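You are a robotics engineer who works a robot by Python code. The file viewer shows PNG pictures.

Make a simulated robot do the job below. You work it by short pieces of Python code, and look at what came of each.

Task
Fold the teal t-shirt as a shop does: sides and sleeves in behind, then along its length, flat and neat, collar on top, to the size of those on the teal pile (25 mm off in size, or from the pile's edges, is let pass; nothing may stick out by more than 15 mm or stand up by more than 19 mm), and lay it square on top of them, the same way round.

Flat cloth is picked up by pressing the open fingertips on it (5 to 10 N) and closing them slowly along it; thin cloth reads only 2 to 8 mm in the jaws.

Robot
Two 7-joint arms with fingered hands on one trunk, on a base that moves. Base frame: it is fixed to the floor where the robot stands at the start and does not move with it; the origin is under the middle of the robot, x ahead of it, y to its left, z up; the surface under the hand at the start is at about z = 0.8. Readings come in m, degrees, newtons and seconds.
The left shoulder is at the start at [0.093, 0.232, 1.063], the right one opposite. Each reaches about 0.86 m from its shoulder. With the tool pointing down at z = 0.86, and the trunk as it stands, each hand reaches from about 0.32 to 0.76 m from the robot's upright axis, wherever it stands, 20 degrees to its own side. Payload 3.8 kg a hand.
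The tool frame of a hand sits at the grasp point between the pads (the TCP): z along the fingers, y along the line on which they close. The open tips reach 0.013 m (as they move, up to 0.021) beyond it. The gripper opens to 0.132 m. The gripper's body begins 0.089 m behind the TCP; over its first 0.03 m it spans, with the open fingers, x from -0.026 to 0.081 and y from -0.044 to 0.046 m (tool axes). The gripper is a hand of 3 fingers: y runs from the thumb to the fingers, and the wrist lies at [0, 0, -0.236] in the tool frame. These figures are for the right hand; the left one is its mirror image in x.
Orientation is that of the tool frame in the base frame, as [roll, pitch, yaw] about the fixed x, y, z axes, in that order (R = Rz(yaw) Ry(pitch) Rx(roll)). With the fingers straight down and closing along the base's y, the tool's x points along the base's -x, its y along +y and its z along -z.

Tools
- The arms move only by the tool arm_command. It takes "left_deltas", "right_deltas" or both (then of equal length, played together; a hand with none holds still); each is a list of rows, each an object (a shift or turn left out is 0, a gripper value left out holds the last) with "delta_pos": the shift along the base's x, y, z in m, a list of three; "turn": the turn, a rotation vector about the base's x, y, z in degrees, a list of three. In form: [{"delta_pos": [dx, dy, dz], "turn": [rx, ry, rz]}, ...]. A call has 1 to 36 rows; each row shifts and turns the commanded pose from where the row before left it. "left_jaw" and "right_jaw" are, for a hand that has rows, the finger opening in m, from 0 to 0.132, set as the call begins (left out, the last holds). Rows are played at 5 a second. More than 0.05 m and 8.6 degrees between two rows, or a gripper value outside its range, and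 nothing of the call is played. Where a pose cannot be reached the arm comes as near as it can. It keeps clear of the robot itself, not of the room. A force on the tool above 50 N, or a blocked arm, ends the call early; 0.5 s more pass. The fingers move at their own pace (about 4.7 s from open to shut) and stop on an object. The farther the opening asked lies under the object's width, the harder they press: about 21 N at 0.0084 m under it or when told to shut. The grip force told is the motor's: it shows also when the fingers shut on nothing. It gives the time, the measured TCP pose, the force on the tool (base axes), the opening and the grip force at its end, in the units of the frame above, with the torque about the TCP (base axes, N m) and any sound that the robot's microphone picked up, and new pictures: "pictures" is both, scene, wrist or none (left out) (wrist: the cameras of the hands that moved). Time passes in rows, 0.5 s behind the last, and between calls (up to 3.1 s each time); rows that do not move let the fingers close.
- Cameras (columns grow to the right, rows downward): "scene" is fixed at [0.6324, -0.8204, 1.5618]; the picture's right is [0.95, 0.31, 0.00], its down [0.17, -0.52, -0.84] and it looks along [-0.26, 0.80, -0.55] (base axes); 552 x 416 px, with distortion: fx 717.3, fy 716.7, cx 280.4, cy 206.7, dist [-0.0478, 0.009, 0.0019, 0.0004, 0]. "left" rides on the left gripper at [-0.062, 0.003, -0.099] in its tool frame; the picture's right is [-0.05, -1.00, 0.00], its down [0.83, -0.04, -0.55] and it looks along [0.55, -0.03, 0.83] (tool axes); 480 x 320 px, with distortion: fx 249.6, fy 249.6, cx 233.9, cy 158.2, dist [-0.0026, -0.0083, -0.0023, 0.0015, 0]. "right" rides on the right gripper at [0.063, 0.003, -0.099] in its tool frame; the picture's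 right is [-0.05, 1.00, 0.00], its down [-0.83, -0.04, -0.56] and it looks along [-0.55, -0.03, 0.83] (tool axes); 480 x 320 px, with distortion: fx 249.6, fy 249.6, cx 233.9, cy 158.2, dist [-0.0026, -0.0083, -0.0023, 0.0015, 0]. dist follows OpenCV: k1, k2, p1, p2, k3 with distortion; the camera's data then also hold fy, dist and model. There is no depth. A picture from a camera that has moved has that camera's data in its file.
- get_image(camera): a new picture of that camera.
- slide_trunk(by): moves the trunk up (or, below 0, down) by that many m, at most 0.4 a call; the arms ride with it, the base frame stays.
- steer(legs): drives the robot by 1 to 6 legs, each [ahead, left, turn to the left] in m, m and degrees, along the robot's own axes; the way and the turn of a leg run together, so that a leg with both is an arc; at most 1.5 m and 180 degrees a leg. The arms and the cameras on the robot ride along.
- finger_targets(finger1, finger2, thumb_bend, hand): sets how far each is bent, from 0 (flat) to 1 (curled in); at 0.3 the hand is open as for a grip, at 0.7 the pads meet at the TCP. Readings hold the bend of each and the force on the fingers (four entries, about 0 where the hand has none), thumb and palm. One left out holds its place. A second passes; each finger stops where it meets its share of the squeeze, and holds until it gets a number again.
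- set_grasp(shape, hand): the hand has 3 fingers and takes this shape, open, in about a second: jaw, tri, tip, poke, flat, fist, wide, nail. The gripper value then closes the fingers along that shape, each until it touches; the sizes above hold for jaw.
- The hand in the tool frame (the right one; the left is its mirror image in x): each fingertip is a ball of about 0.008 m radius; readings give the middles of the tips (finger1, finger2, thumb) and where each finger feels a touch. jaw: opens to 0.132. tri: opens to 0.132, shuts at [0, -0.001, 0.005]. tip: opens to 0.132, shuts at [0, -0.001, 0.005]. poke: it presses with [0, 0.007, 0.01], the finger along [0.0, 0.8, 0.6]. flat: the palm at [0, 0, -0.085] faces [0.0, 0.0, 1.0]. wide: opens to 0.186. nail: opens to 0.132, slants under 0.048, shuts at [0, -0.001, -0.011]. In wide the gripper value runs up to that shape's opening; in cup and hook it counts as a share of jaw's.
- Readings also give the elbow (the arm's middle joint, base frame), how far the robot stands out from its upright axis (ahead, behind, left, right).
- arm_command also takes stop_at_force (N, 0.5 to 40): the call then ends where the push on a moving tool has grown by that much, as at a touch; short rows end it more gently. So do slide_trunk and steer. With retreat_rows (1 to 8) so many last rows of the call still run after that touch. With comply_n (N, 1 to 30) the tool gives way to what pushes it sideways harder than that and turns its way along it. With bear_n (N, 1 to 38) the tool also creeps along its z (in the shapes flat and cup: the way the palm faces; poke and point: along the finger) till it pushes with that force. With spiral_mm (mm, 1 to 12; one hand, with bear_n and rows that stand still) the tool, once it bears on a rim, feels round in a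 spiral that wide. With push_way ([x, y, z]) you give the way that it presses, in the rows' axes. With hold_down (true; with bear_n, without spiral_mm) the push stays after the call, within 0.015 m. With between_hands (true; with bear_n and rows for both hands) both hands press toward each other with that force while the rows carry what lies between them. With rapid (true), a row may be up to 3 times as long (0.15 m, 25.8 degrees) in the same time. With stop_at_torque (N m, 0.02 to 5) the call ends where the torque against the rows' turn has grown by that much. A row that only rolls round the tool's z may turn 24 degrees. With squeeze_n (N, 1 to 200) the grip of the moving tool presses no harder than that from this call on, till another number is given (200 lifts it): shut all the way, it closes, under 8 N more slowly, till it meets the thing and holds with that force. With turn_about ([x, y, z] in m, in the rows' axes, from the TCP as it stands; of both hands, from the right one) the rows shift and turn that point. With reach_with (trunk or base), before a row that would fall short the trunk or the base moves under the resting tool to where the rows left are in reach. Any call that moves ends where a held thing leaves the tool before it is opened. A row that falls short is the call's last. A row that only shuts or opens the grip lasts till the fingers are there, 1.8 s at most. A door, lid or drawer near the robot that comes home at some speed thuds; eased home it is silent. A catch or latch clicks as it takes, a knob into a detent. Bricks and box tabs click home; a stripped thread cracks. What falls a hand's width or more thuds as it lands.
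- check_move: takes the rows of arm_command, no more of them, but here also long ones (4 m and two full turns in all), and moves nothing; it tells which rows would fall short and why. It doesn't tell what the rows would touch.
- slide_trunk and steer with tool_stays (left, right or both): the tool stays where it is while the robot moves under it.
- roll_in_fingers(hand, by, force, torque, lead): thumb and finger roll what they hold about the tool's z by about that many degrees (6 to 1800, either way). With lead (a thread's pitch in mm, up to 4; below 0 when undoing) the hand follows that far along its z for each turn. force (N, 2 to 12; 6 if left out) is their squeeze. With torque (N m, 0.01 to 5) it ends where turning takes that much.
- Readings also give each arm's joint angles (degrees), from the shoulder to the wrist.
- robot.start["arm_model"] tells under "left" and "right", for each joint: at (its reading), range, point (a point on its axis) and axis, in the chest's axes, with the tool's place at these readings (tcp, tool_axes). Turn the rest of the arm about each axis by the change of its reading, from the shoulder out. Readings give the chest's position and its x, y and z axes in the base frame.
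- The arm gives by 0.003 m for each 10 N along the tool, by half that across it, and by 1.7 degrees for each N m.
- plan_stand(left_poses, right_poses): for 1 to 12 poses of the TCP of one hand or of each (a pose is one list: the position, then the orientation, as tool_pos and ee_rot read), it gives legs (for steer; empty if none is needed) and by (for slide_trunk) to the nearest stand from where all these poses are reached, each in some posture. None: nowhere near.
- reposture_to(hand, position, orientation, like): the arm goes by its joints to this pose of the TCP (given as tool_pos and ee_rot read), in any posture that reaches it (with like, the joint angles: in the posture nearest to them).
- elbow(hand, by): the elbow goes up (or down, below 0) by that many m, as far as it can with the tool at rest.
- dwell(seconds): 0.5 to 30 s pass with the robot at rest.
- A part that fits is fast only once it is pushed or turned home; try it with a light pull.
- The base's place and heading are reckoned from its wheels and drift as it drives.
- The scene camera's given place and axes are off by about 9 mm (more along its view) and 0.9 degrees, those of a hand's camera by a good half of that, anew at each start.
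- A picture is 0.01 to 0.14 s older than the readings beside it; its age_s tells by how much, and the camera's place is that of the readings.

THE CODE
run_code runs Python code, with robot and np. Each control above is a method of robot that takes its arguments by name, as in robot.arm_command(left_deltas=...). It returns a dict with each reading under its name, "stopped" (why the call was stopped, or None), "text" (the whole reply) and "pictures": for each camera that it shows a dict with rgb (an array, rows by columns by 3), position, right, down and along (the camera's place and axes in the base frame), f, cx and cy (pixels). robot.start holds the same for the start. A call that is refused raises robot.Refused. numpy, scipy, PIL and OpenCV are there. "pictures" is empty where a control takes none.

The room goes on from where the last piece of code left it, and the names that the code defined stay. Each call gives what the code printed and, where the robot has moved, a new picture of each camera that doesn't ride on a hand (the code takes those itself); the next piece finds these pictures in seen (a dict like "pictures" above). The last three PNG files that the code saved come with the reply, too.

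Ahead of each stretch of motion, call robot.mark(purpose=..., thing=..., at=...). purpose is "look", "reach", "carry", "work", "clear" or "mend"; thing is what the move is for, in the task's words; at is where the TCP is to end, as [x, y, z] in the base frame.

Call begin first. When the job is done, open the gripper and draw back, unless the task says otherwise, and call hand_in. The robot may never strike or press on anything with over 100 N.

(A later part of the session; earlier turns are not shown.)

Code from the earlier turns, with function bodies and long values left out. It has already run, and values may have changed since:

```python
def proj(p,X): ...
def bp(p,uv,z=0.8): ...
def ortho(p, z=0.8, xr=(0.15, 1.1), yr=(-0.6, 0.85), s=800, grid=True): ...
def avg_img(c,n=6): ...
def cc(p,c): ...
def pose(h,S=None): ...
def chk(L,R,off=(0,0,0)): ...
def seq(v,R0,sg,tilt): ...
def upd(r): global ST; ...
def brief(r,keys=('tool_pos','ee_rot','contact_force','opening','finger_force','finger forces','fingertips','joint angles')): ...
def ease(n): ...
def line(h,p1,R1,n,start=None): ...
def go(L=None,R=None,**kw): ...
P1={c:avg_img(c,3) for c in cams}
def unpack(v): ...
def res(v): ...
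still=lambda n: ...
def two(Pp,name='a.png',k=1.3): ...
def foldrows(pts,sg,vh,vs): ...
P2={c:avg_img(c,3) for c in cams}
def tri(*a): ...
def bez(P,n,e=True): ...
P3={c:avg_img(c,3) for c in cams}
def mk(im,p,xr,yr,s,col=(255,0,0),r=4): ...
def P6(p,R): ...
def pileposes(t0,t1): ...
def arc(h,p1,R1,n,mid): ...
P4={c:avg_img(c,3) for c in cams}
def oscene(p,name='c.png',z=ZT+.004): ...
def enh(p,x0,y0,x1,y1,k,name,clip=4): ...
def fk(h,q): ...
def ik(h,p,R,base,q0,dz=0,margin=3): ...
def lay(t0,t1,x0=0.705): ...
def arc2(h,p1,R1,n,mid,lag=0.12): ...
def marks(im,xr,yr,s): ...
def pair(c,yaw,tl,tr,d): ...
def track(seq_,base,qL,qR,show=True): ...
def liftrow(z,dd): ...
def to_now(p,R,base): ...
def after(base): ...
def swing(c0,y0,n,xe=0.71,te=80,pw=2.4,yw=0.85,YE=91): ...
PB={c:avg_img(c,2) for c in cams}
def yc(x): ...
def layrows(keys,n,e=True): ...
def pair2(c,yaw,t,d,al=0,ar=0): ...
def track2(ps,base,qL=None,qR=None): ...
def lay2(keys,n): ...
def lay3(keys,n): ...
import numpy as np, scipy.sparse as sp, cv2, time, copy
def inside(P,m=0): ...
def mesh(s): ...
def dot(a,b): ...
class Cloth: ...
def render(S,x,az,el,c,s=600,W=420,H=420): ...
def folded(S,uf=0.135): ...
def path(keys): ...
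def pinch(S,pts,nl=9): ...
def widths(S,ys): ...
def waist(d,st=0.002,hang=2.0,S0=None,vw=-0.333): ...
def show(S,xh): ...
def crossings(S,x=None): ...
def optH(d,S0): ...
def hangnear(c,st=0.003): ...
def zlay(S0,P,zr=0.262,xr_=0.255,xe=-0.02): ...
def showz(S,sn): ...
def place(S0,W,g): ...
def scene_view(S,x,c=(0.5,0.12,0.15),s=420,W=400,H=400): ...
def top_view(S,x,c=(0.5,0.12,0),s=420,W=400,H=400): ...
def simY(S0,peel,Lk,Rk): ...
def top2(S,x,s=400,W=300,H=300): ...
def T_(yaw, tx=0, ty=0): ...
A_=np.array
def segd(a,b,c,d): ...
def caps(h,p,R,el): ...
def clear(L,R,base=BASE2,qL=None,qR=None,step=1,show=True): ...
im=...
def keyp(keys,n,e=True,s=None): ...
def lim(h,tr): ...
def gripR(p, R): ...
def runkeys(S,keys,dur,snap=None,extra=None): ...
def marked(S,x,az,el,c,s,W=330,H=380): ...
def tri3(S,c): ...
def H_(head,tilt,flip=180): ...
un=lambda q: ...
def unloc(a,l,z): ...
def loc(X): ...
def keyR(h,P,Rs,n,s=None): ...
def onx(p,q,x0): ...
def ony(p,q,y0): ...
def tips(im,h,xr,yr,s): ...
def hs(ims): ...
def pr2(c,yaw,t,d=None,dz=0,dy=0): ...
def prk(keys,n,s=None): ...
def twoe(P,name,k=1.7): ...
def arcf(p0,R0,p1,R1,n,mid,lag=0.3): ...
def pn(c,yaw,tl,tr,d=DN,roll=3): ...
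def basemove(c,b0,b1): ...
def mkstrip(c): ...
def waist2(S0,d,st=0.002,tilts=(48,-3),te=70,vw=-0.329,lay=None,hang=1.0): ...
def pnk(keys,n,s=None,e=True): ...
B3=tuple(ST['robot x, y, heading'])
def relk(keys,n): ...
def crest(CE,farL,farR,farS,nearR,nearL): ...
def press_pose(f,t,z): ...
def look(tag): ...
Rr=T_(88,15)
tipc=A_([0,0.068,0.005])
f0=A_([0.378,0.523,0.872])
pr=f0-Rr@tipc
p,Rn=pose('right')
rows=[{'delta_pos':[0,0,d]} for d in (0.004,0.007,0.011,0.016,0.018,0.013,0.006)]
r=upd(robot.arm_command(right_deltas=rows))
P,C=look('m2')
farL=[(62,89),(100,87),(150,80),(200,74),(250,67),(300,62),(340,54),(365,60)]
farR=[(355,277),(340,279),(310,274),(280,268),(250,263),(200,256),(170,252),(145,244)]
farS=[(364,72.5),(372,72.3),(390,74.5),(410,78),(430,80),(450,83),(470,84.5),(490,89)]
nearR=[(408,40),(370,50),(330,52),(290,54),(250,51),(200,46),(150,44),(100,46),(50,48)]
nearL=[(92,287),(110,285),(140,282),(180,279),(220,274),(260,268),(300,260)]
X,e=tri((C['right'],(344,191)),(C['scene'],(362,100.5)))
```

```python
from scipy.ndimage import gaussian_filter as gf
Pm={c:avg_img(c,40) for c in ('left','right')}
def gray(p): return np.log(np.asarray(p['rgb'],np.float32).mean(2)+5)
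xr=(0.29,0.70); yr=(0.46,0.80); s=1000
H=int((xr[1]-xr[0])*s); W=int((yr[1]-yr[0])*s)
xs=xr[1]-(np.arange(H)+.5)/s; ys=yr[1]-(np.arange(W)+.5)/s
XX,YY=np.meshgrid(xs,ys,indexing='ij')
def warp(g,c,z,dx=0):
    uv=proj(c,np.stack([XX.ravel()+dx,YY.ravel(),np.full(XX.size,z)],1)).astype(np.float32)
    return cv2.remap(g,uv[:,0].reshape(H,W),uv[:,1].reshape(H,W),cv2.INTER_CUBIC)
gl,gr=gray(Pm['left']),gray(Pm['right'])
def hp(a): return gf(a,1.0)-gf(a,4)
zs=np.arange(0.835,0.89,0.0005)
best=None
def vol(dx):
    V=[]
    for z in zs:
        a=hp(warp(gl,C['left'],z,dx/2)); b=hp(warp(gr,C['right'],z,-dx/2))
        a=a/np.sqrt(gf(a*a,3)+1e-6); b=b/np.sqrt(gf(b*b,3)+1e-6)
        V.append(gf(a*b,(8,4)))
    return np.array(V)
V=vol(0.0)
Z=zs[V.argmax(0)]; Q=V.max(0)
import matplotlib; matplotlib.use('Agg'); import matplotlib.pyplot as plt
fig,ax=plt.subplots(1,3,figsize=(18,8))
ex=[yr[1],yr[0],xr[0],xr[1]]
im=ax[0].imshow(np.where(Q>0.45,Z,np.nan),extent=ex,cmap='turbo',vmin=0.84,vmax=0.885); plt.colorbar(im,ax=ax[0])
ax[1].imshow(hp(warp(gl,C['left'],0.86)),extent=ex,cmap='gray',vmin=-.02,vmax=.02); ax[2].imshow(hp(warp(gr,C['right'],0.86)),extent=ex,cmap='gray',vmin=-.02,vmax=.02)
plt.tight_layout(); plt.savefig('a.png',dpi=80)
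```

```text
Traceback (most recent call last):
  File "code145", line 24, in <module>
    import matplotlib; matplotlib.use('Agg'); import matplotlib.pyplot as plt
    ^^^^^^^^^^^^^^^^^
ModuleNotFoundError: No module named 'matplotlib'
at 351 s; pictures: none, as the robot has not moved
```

```python
def showZ(Z,Q,th,extra,name):
    col=cv2.applyColorMap((np.clip((Z-0.84)/0.045,0,1)*255).astype(np.uint8),cv2.COLORMAP_TURBO)[...,::-1].copy(); col[Q<th]=0
    ims=[col]+[np.repeat((np.clip(e/0.02*.5+.5,0,1)*255).astype(np.uint8)[...,None],3,2) for e in extra]
    out=[]
    for i,im in enumerate(ims):
        im=cv2.resize(im,None,fx=1.6,fy=1.6,interpolation=cv2.INTER_LINEAR)
        if i==0:
            for x in np.arange(0.32,0.68,0.03):
                for y in np.arange(0.49,0.79,0.03):
                    r_,c_=int((xr[1]-x)*s),int((yr[1]-y)*s)
                    if Q[r_,c_]>th: cv2.putText(im,str(int(round(Z[r_,c_]*1000-800))),(int(c_*1.6)-8,int(r_*1.6)+4),0,0.45,(255,255,255),1)
        out.append(im)
    from PIL import Image; Image.fromarray(np.hstack(out)).save(name)
showZ(Z,Q,0.4,[hp(warp(gl,C['left'],0.86)),hp(warp(gr,C['right'],0.86))],'a.png')
```

```text
at 351 s; pictures: a.png
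```

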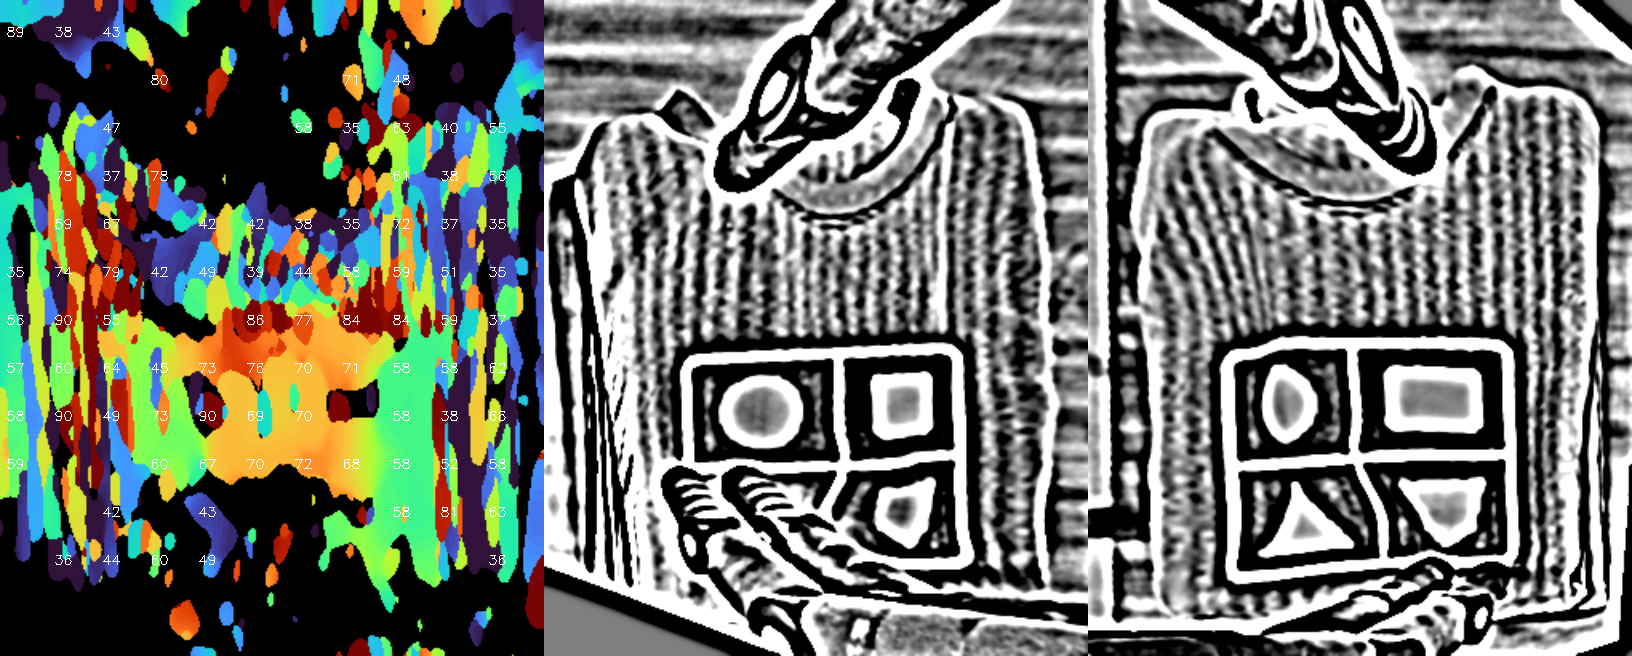

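```python
print('near waist corner',bp(C['right'],[(410,40),(420,60),(412,120)],0.85).round(3).tolist())
print('pile near waist corner',bp(C['right'],[(428,17)],0.828).round(3).tolist())
X,e=tri((C['left'],(284,208)),(C['right'],(145,195)),(C['scene'],(460,108)));print('collar front',X.round(3),e)
for zt,dx in ((1.06,-0.08),(1.08,-0.10)):
    pl=A_([0.47+dx,0.745,zt]); prr=A_([0.45+dx,0.48,zt])
    L=arc('left',pl,T_(92,15),10,[A_([0.47,0.748,zt-0.03])]); R=arc('right',prr,T_(88,20),10,[A_([0.422,0.51,zt-0.03])])
    chk(L,R); clear(L,R,base=B3,step=5)
```

```text
near waist corner [[0.326, 0.49, 0.85], [0.317, 0.503, 0.85], [0.31, 0.547, 0.85]]
pile near waist corner [[0.312, 0.48, 0.828]]
collar front [0.562 0.629 0.872] [[3.8, -5.1], [-2.5, -8.5], [-3.1, -4.3]]
every row is in reach
left fingertips at the last pose, as now bent (base frame): [[0.34, 0.755, 1.041], [0.34, 0.731, 1.041], [0.443, 0.747, 1.07]]
right fingertips at the last pose, as now bent (base frame): [[0.307, 0.471, 1.032], [0.309, 0.495, 1.033], [0.436, 0.479, 1.08]]
[0.45 0.75 1.02] [0.41 0.5  1.02] gap 0.127 (5, 5) err 0.0 0.0 [123.  63. -63.  65. -87. 100.   8.] [ 141.   31.  -76.   80.   96. -102.  -73.] [0.12 0.75 1.14]
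[0.39 0.74 1.06] [0.37 0.48 1.06] gap 0.143 (5, 5) err 0.0 0.0 [123.  74. -59.  79. -83. 102.  14.] [ 146.   33.  -73.   87.  100. -106.  -67.] [0.07 0.77 1.15]
every row is in reach
left fingertips at the last pose, as now bent (base frame): [[0.32, 0.755, 1.061], [0.321, 0.731, 1.061], [0.423, 0.747, 1.09]]
right fingertips at the last pose, as now bent (base frame): [[0.287, 0.471, 1.052], [0.289, 0.495, 1.053], [0.416, 0.479, 1.1]]
[0.44 0.75 1.03] [0.4  0.5  1.03] gap 0.127 (5, 5) err 0.0 0.0 [124.  63. -63.  64. -87. 101.   7.] [ 143.   31.  -75.   79.   97. -103.  -74.] [0.12 0.75 1.14]
[0.37 0.74 1.08] [0.35 0.48 1.08] gap 0.143 (5, 5) err 0.0 0.0 [125.  76. -58.  81. -81. 105.  14.] [ 149.   32.  -72.   86.  102. -108.  -66.] [0.05 0.78 1.16]
at 351 s; pictures: scene
```

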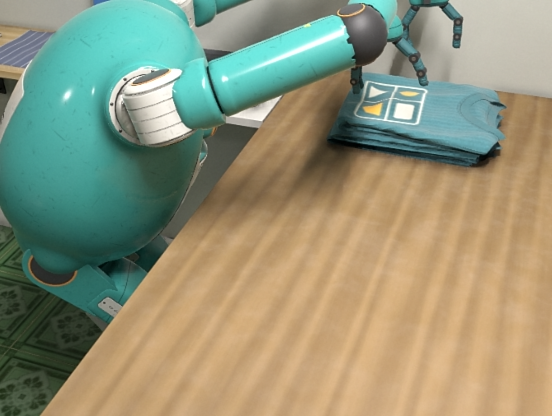

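```python
zt,dx=1.06,-0.08
pl=A_([0.47+dx,0.74,zt]); prr=A_([0.45+dx,0.485,zt])
L=arc('left',pl,T_(92,15),9,[A_([0.47,0.748,zt-0.03])]); R=arc('right',prr,T_(88,20),9,[A_([0.422,0.51,zt-0.03])])
robot.mark(purpose='clear',thing='teal t-shirt on the teal pile',at=prr.round(3).tolist())
r=go(L,R,left_jaw=0.125); brief(r,('tool_pos','contact_force','opening'))
P,C=look('end')
enh(P['left'],60,0,420,240,3.8,'b.png',2.5); enh(P['right'],60,0,420,240,3.8,'c.png',2.5)
```

```text
t 353.1 stopped None base [-0.0378, 0.2358, 25.3] chest [0.0048, 0.2553, 1.0493]
  left tool_pos [0.3892, 0.7401, 1.0601]; contact_force [-0.1, 0.1, 0.6]; opening 0.125
  right tool_pos [0.3698, 0.4853, 1.0606]; contact_force [-0.1, -1.0, -0.3]; opening 0.1204
at 353 s; pictures: scene, a.png, b.png, c.png
```

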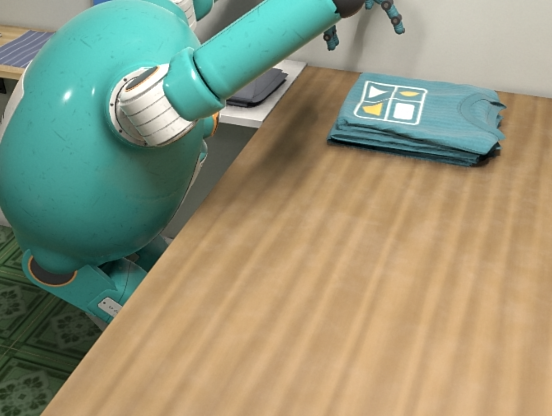

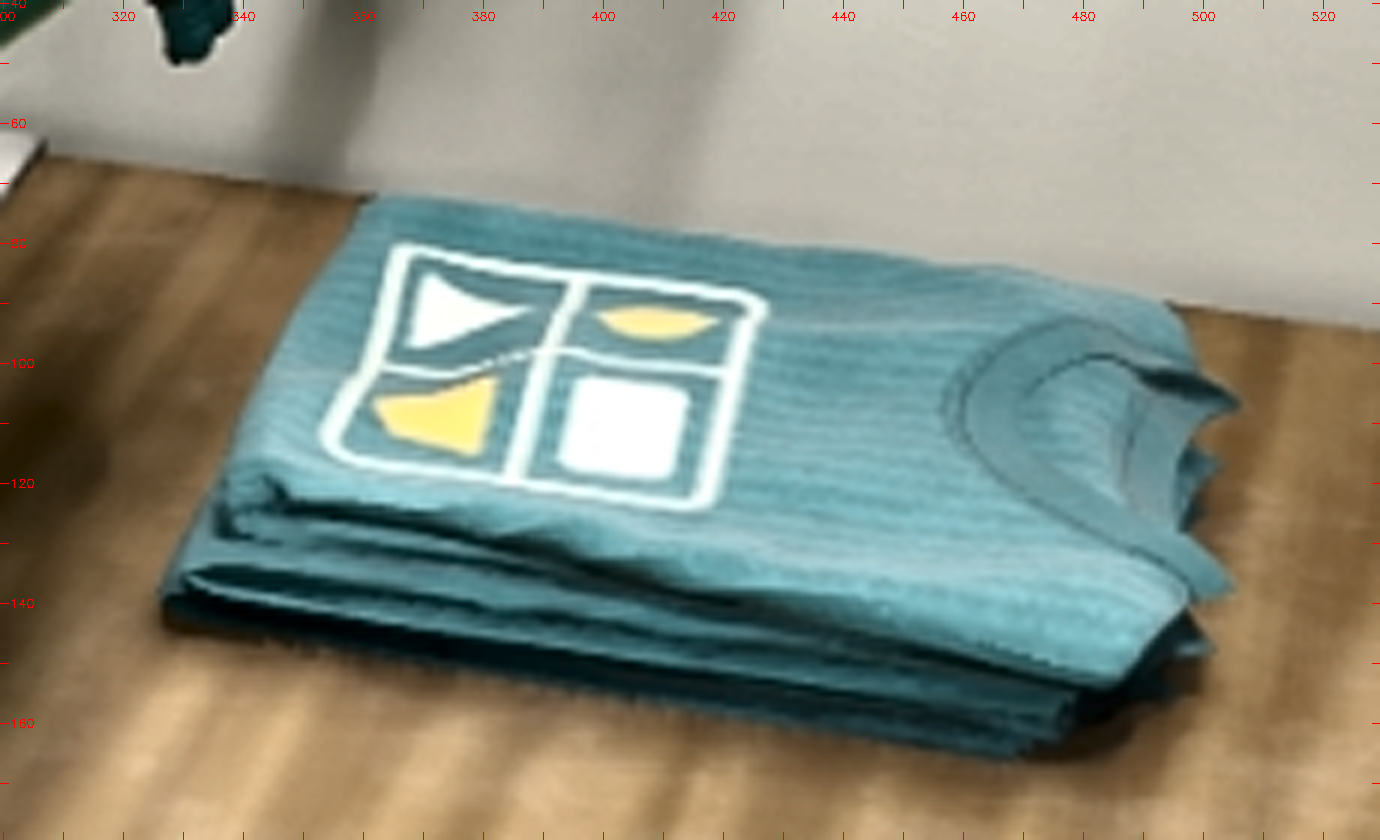

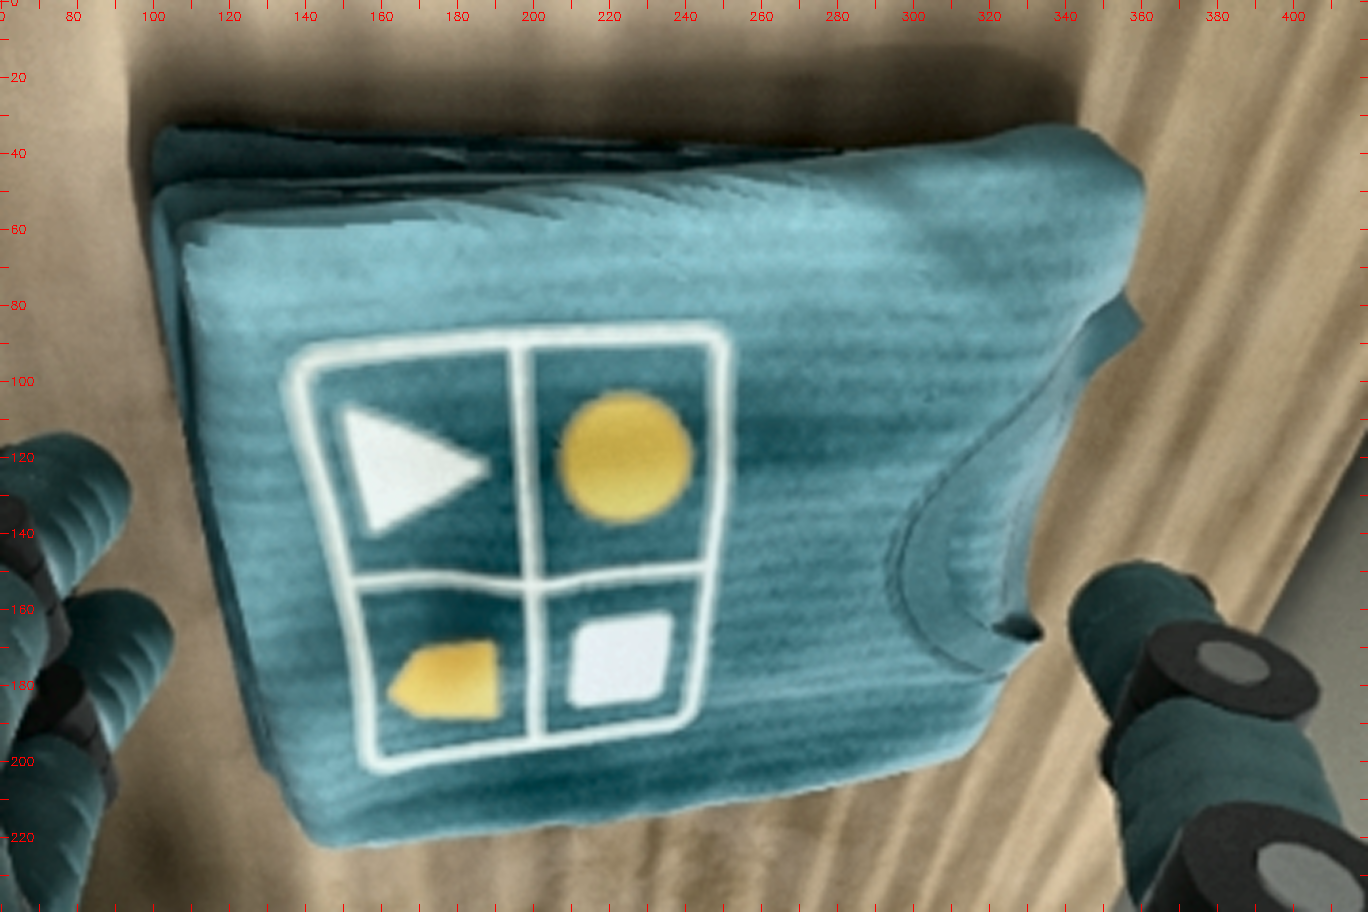

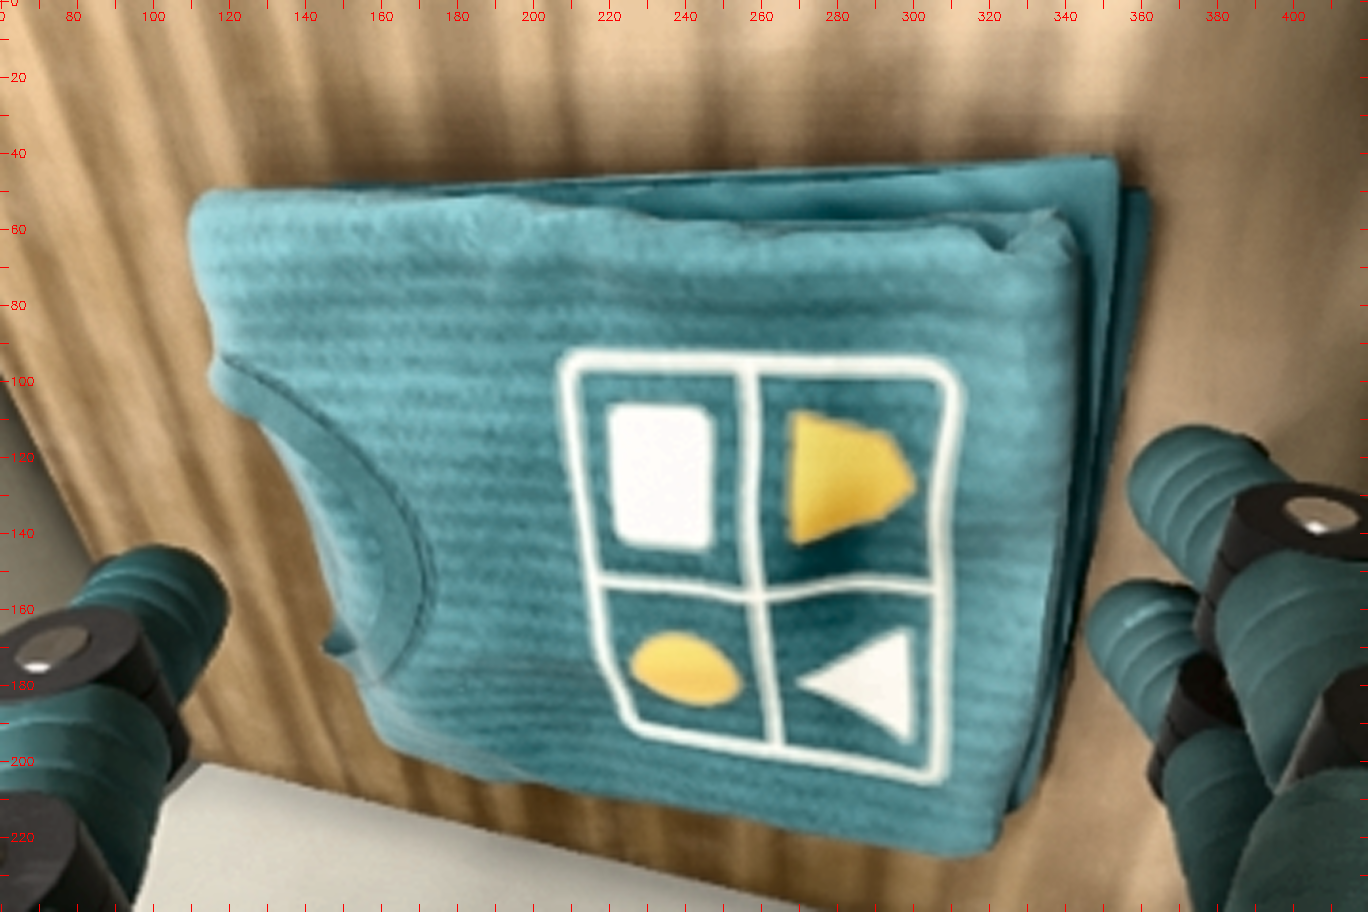

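```python
print('far edge',bp(C['left'],[(110,62),(150,59),(200,53),(250,46),(300,38),(335,32),(350,36),(360,47)],0.858)[:,:2].round(3).tolist())
print('pile far (top, lower)',bp(C['left'],[(105,49),(180,46)],0.83)[:,:2].round(3).tolist(),bp(C['left'],[(104,33),(200,37),(280,39)],0.815)[:,:2].round(3).tolist())
print('near edge',bp(C['right'],[(338,55),(300,59),(250,58),(200,52),(150,49),(114,50)],0.855)[:,:2].round(3).tolist())
print('pile near',bp(C['right'],[(352,40),(250,45),(150,48)],0.828)[:,:2].round(3).tolist())
print('fold edge',bp(C['right'],[(343,70),(341,120),(334,170),(323,215)],0.848)[:,:2].round(3).tolist())
print('pile fold edge',bp(C['right'],[(354,50),(347,110),(339,170)],0.828)[:,:2].round(3).tolist())
for nm,l,r_,sc in [('collar front',(297,152),(171,157),(460,108)),('near tip',(334,166),(116,99),(504.5,137)),('far tip',(360,85),(144,170),(506,107)),('centre',(200,153),(259,157),(390,97.5))]:
    X,e=tri((C['left'],l),(C['right'],r_),(C['scene'],sc));print(nm,X.round(3),e)
from PIL import Image
s0=robot.start['pictures']['scene']['rgb']
Image.fromarray(np.hstack([np.asarray(s0,np.uint8),np.asarray(P['scene']['rgb'],np.uint8)])).resize((1656,624),Image.LANCZOS).save('a.png')
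```

```text
far edge [[0.316, 0.736], [0.357, 0.74], [0.411, 0.748], [0.47, 0.758], [0.533, 0.77], [0.579, 0.779], [0.603, 0.776], [0.624, 0.764]]
pile far (top, lower) [[0.309, 0.743], [0.392, 0.75]] [[0.308, 0.757], [0.418, 0.759], [0.527, 0.762]]
near edge [[0.326, 0.488], [0.366, 0.492], [0.424, 0.491], [0.49, 0.484], [0.566, 0.479], [0.63, 0.48]]
pile near [[0.314, 0.478], [0.432, 0.482], [0.587, 0.483]]
fold edge [[0.319, 0.505], [0.312, 0.566], [0.31, 0.643], [0.314, 0.736]]
pile fold edge [[0.31, 0.489], [0.306, 0.561], [0.302, 0.657]]
collar front [0.562 0.626 0.876] [[3.0, -5.9], [-1.9, -8.7], [-3.3, -5.1]]
near tip [0.67  0.558 0.846] [[1.2, -0.5], [-0.2, -0.9], [-1.0, -0.0]]
far tip [0.664 0.71  0.844] [[2.3, -0.7], [0.5, -1.3], [-0.9, -0.3]]
centre [0.414 0.623 0.868] [[1.4, -1.0], [-0.7, -0.9], [-1.3, -0.6]]
at 353 s; pictures: a.png
```

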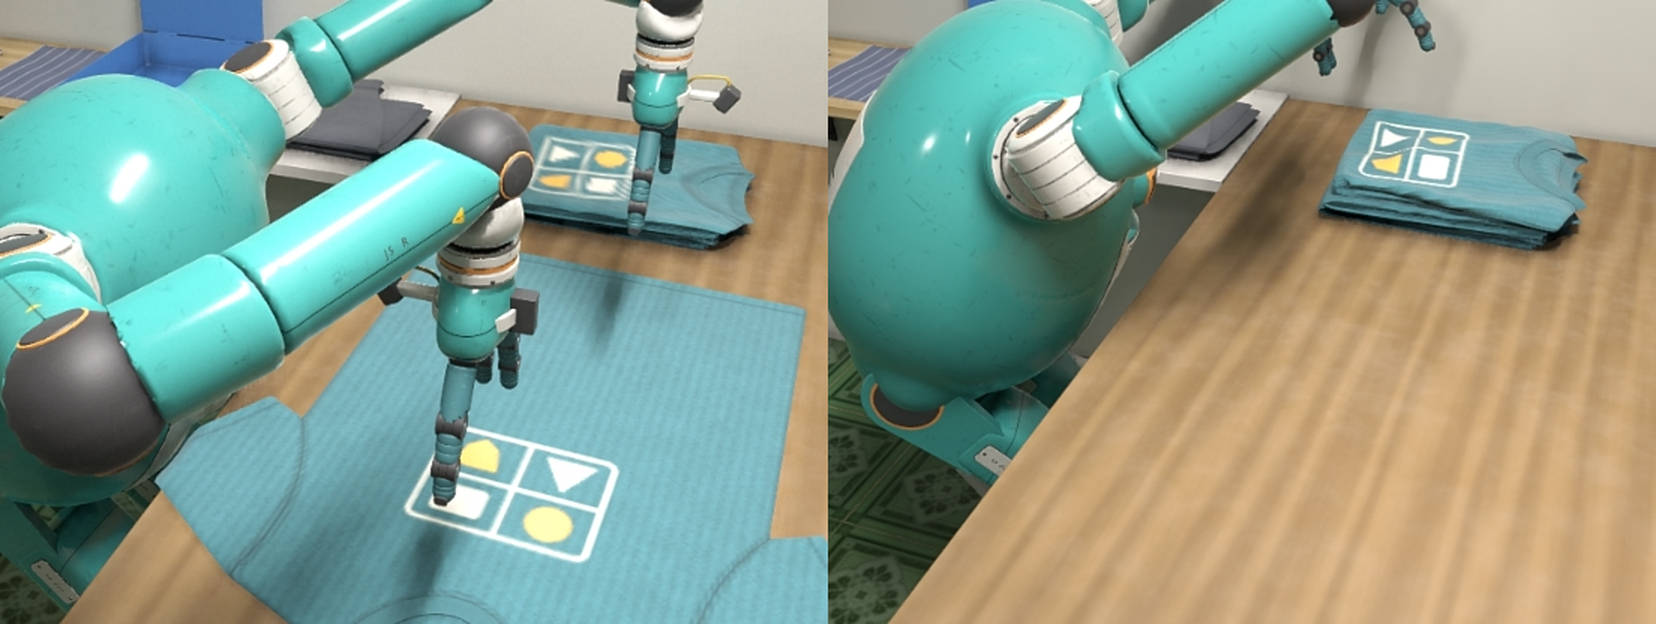

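```python
def isP(v): return isinstance(v,dict) and 'rgb' in v and 'position' in v
found=[]
for k,v in list(globals().items()):
    if k.startswith('_'): continue
    if isP(v): found.append((k,v))
    elif isinstance(v,dict):
        for k2,v2 in v.items():
            if isP(v2): found.append((f'{k}[{k2!r}]',v2))
            elif isinstance(v2,dict):
                for k3,v3 in v2.items():
                    if isP(v3): found.append((f'{k}[{k2!r}][{k3!r}]',v3))
seen_ids=set(); n=0
for k,v in found:
    pos=np.round(v['position'],3)
    if pos[1]<-0.7: continue
    uv=proj(v,A_([[0.31,0.48,0.83],[0.31,0.76,0.83],[0.63,0.48,0.83],[0.63,0.76,0.83]]))
    d=(A_([0.47,0.62,0.83])-pos)@A_(v['along'])
    ok=((uv[:,0]>0)&(uv[:,0]<480)&(uv[:,1]>0)&(uv[:,1]<320)).sum()
    if d>0 and ok>=3 and id(v['rgb']) not in seen_ids:
        seen_ids.add(id(v['rgb'])); print(k,pos.tolist(),ok)
```

```text
P1['left'] [0.628, 0.324, 1.089] 3
P2['left'] [0.454, 0.305, 1.129] 3
P3['left'] [0.501, 0.3, 1.059] 4
P4['left'] [0.617, 0.299, 1.143] 3
PB['right'] [0.272, 0.283, 1.297] 4
CE['left'] [0.398, 0.814, 1.049] 4
CE['right'] [0.393, 0.438, 1.052] 4
PK2['right'] [0.403, -0.023, 1.075] 4
PE1['left'] [0.317, 0.794, 1.057] 4
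PE1['right'] [0.325, 0.448, 1.056] 3
PH1['left'] [0.449, 0.811, 1.054] 3
PH1['right'] [0.448, 0.442, 1.055] 3
P['left'] [0.359, 0.802, 1.154] 4
P['right'] [0.331, 0.423, 1.15] 4
Pm['left'] [0.449, 0.811, 1.054] 3
Pm['right'] [0.39, 0.456, 1.047] 4
at 353 s; pictures: none, as the robot has not moved
```

```python
def orth(p,c,z,s=1500,xr=(0.27,0.71),yr=(0.44,0.82)):
    q=dict(cc(p,c)); lab=cv2.cvtColor(np.asarray(p['rgb'],np.uint8),cv2.COLOR_RGB2LAB); lab[...,0]=cv2.createCLAHE(2.5,(6,4)).apply(lab[...,0]); q['rgb']=cv2.cvtColor(lab,cv2.COLOR_LAB2RGB)
    return ortho(q,z,xr,yr,s)
ims=[orth(P2['left'],'left',0.833),orth(P3['left'],'left',0.833),orth(P4['left'],'left',0.833)]
Image.fromarray(np.hstack(ims)).save('a.png')
ims=[orth(P1['left'],'left',0.833),orth(PB['right'],'right',0.833),orth(robot.start['pictures']['scene'],'scene',0.833)]
Image.fromarray(np.hstack(ims)).save('b.png')
ims=[orth(P['left'],'left',0.855),orth(P['right'],'right',0.855),orth(P['scene'],'scene',0.855)]
Image.fromarray(np.hstack(ims)).save('c.png')
```

```text
at 353 s; pictures: a.png, b.png, c.png
```

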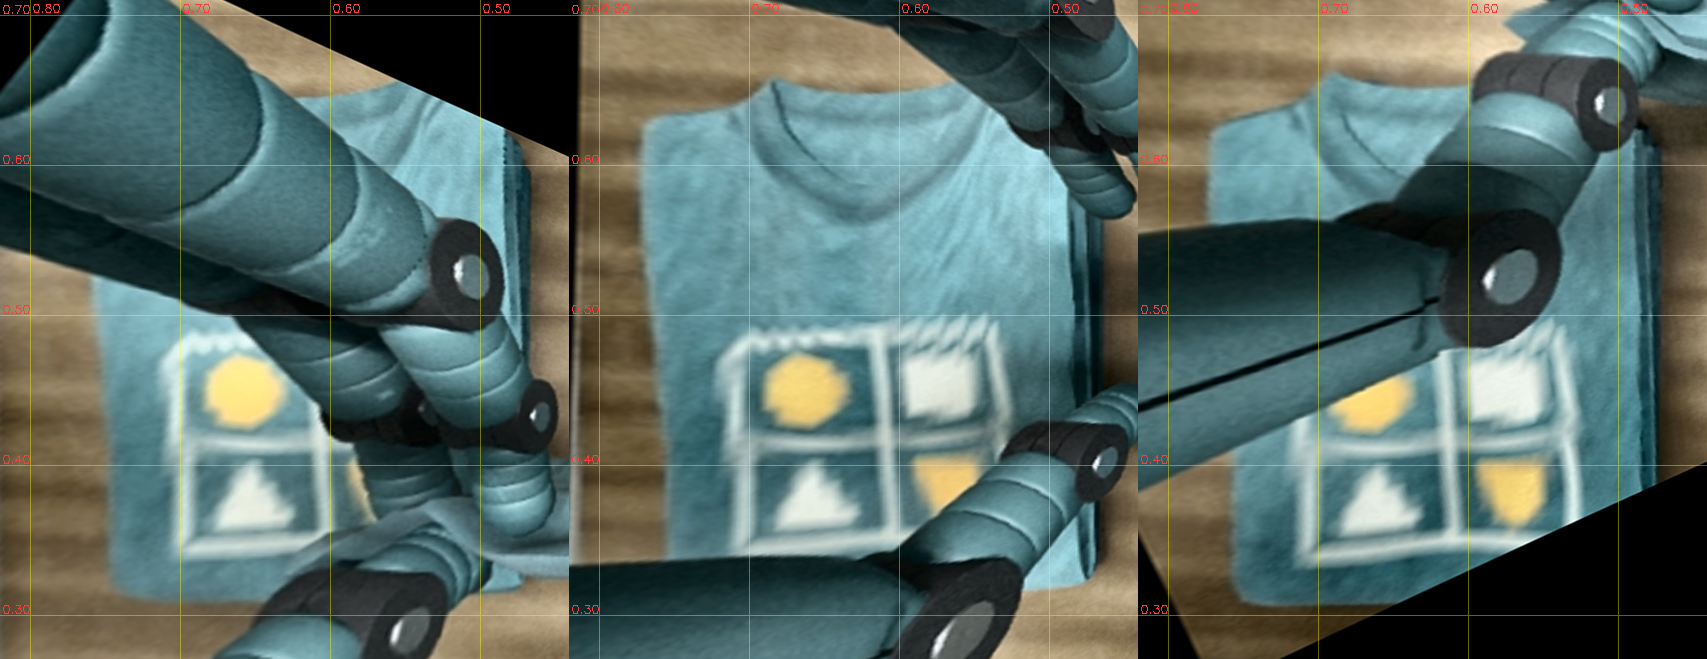

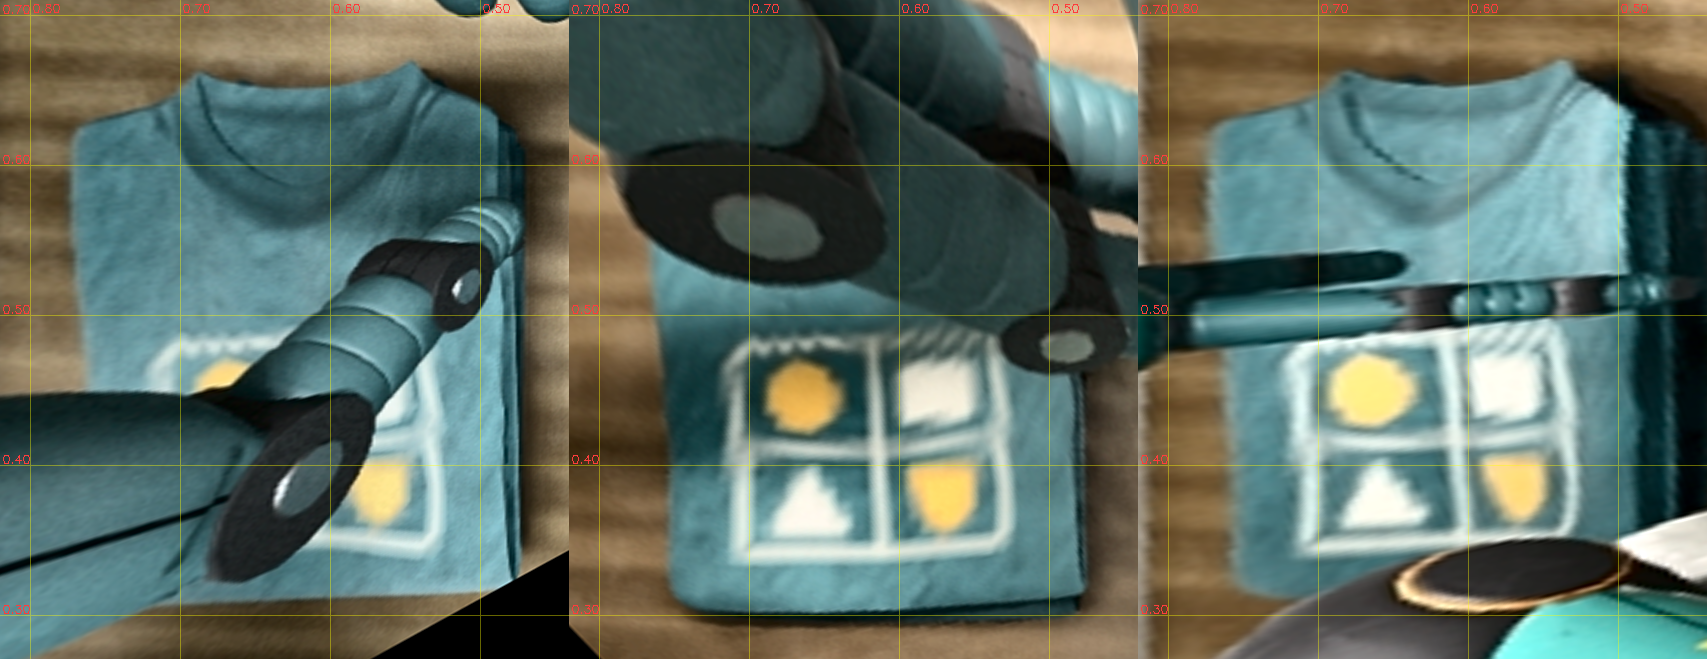

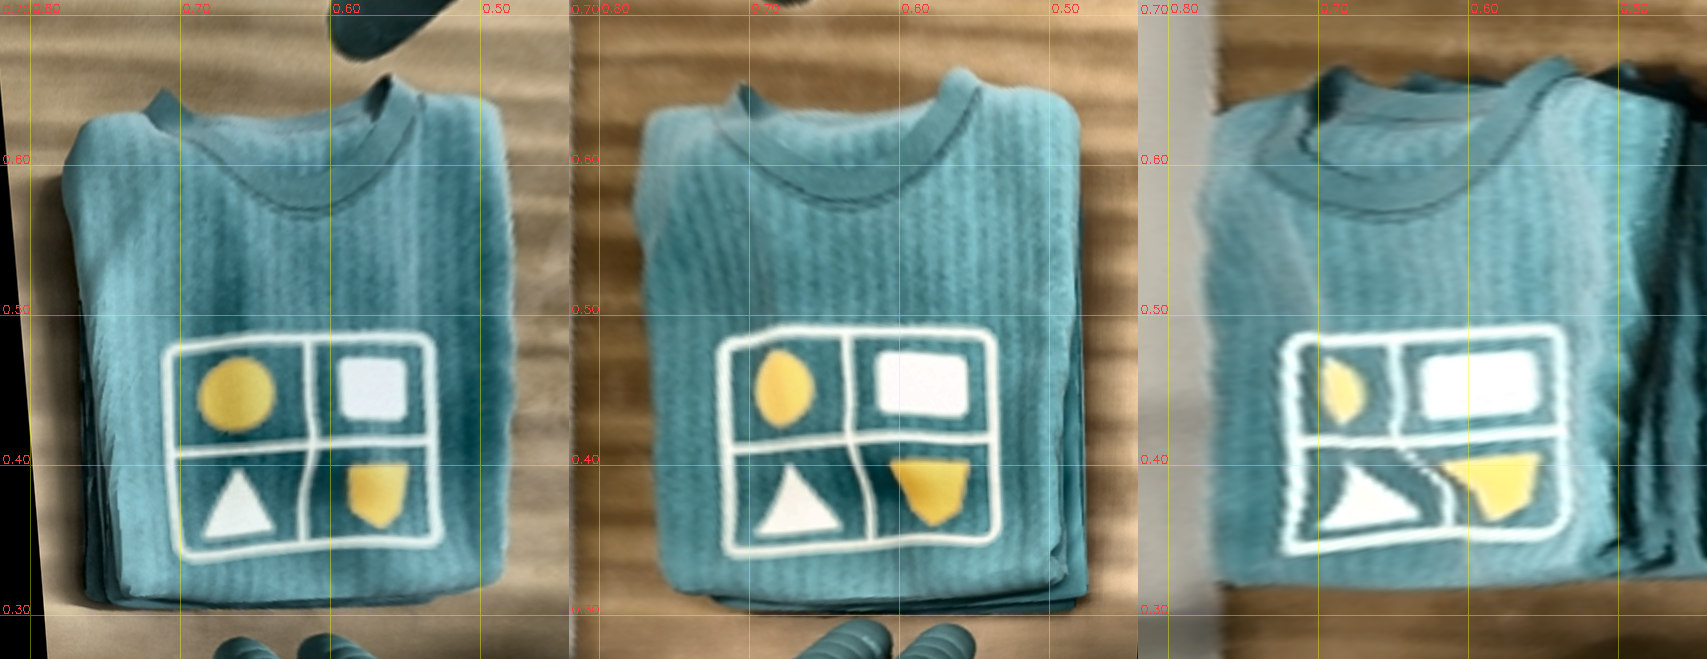

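Request:
hand_in()

```text
Handed in.
```

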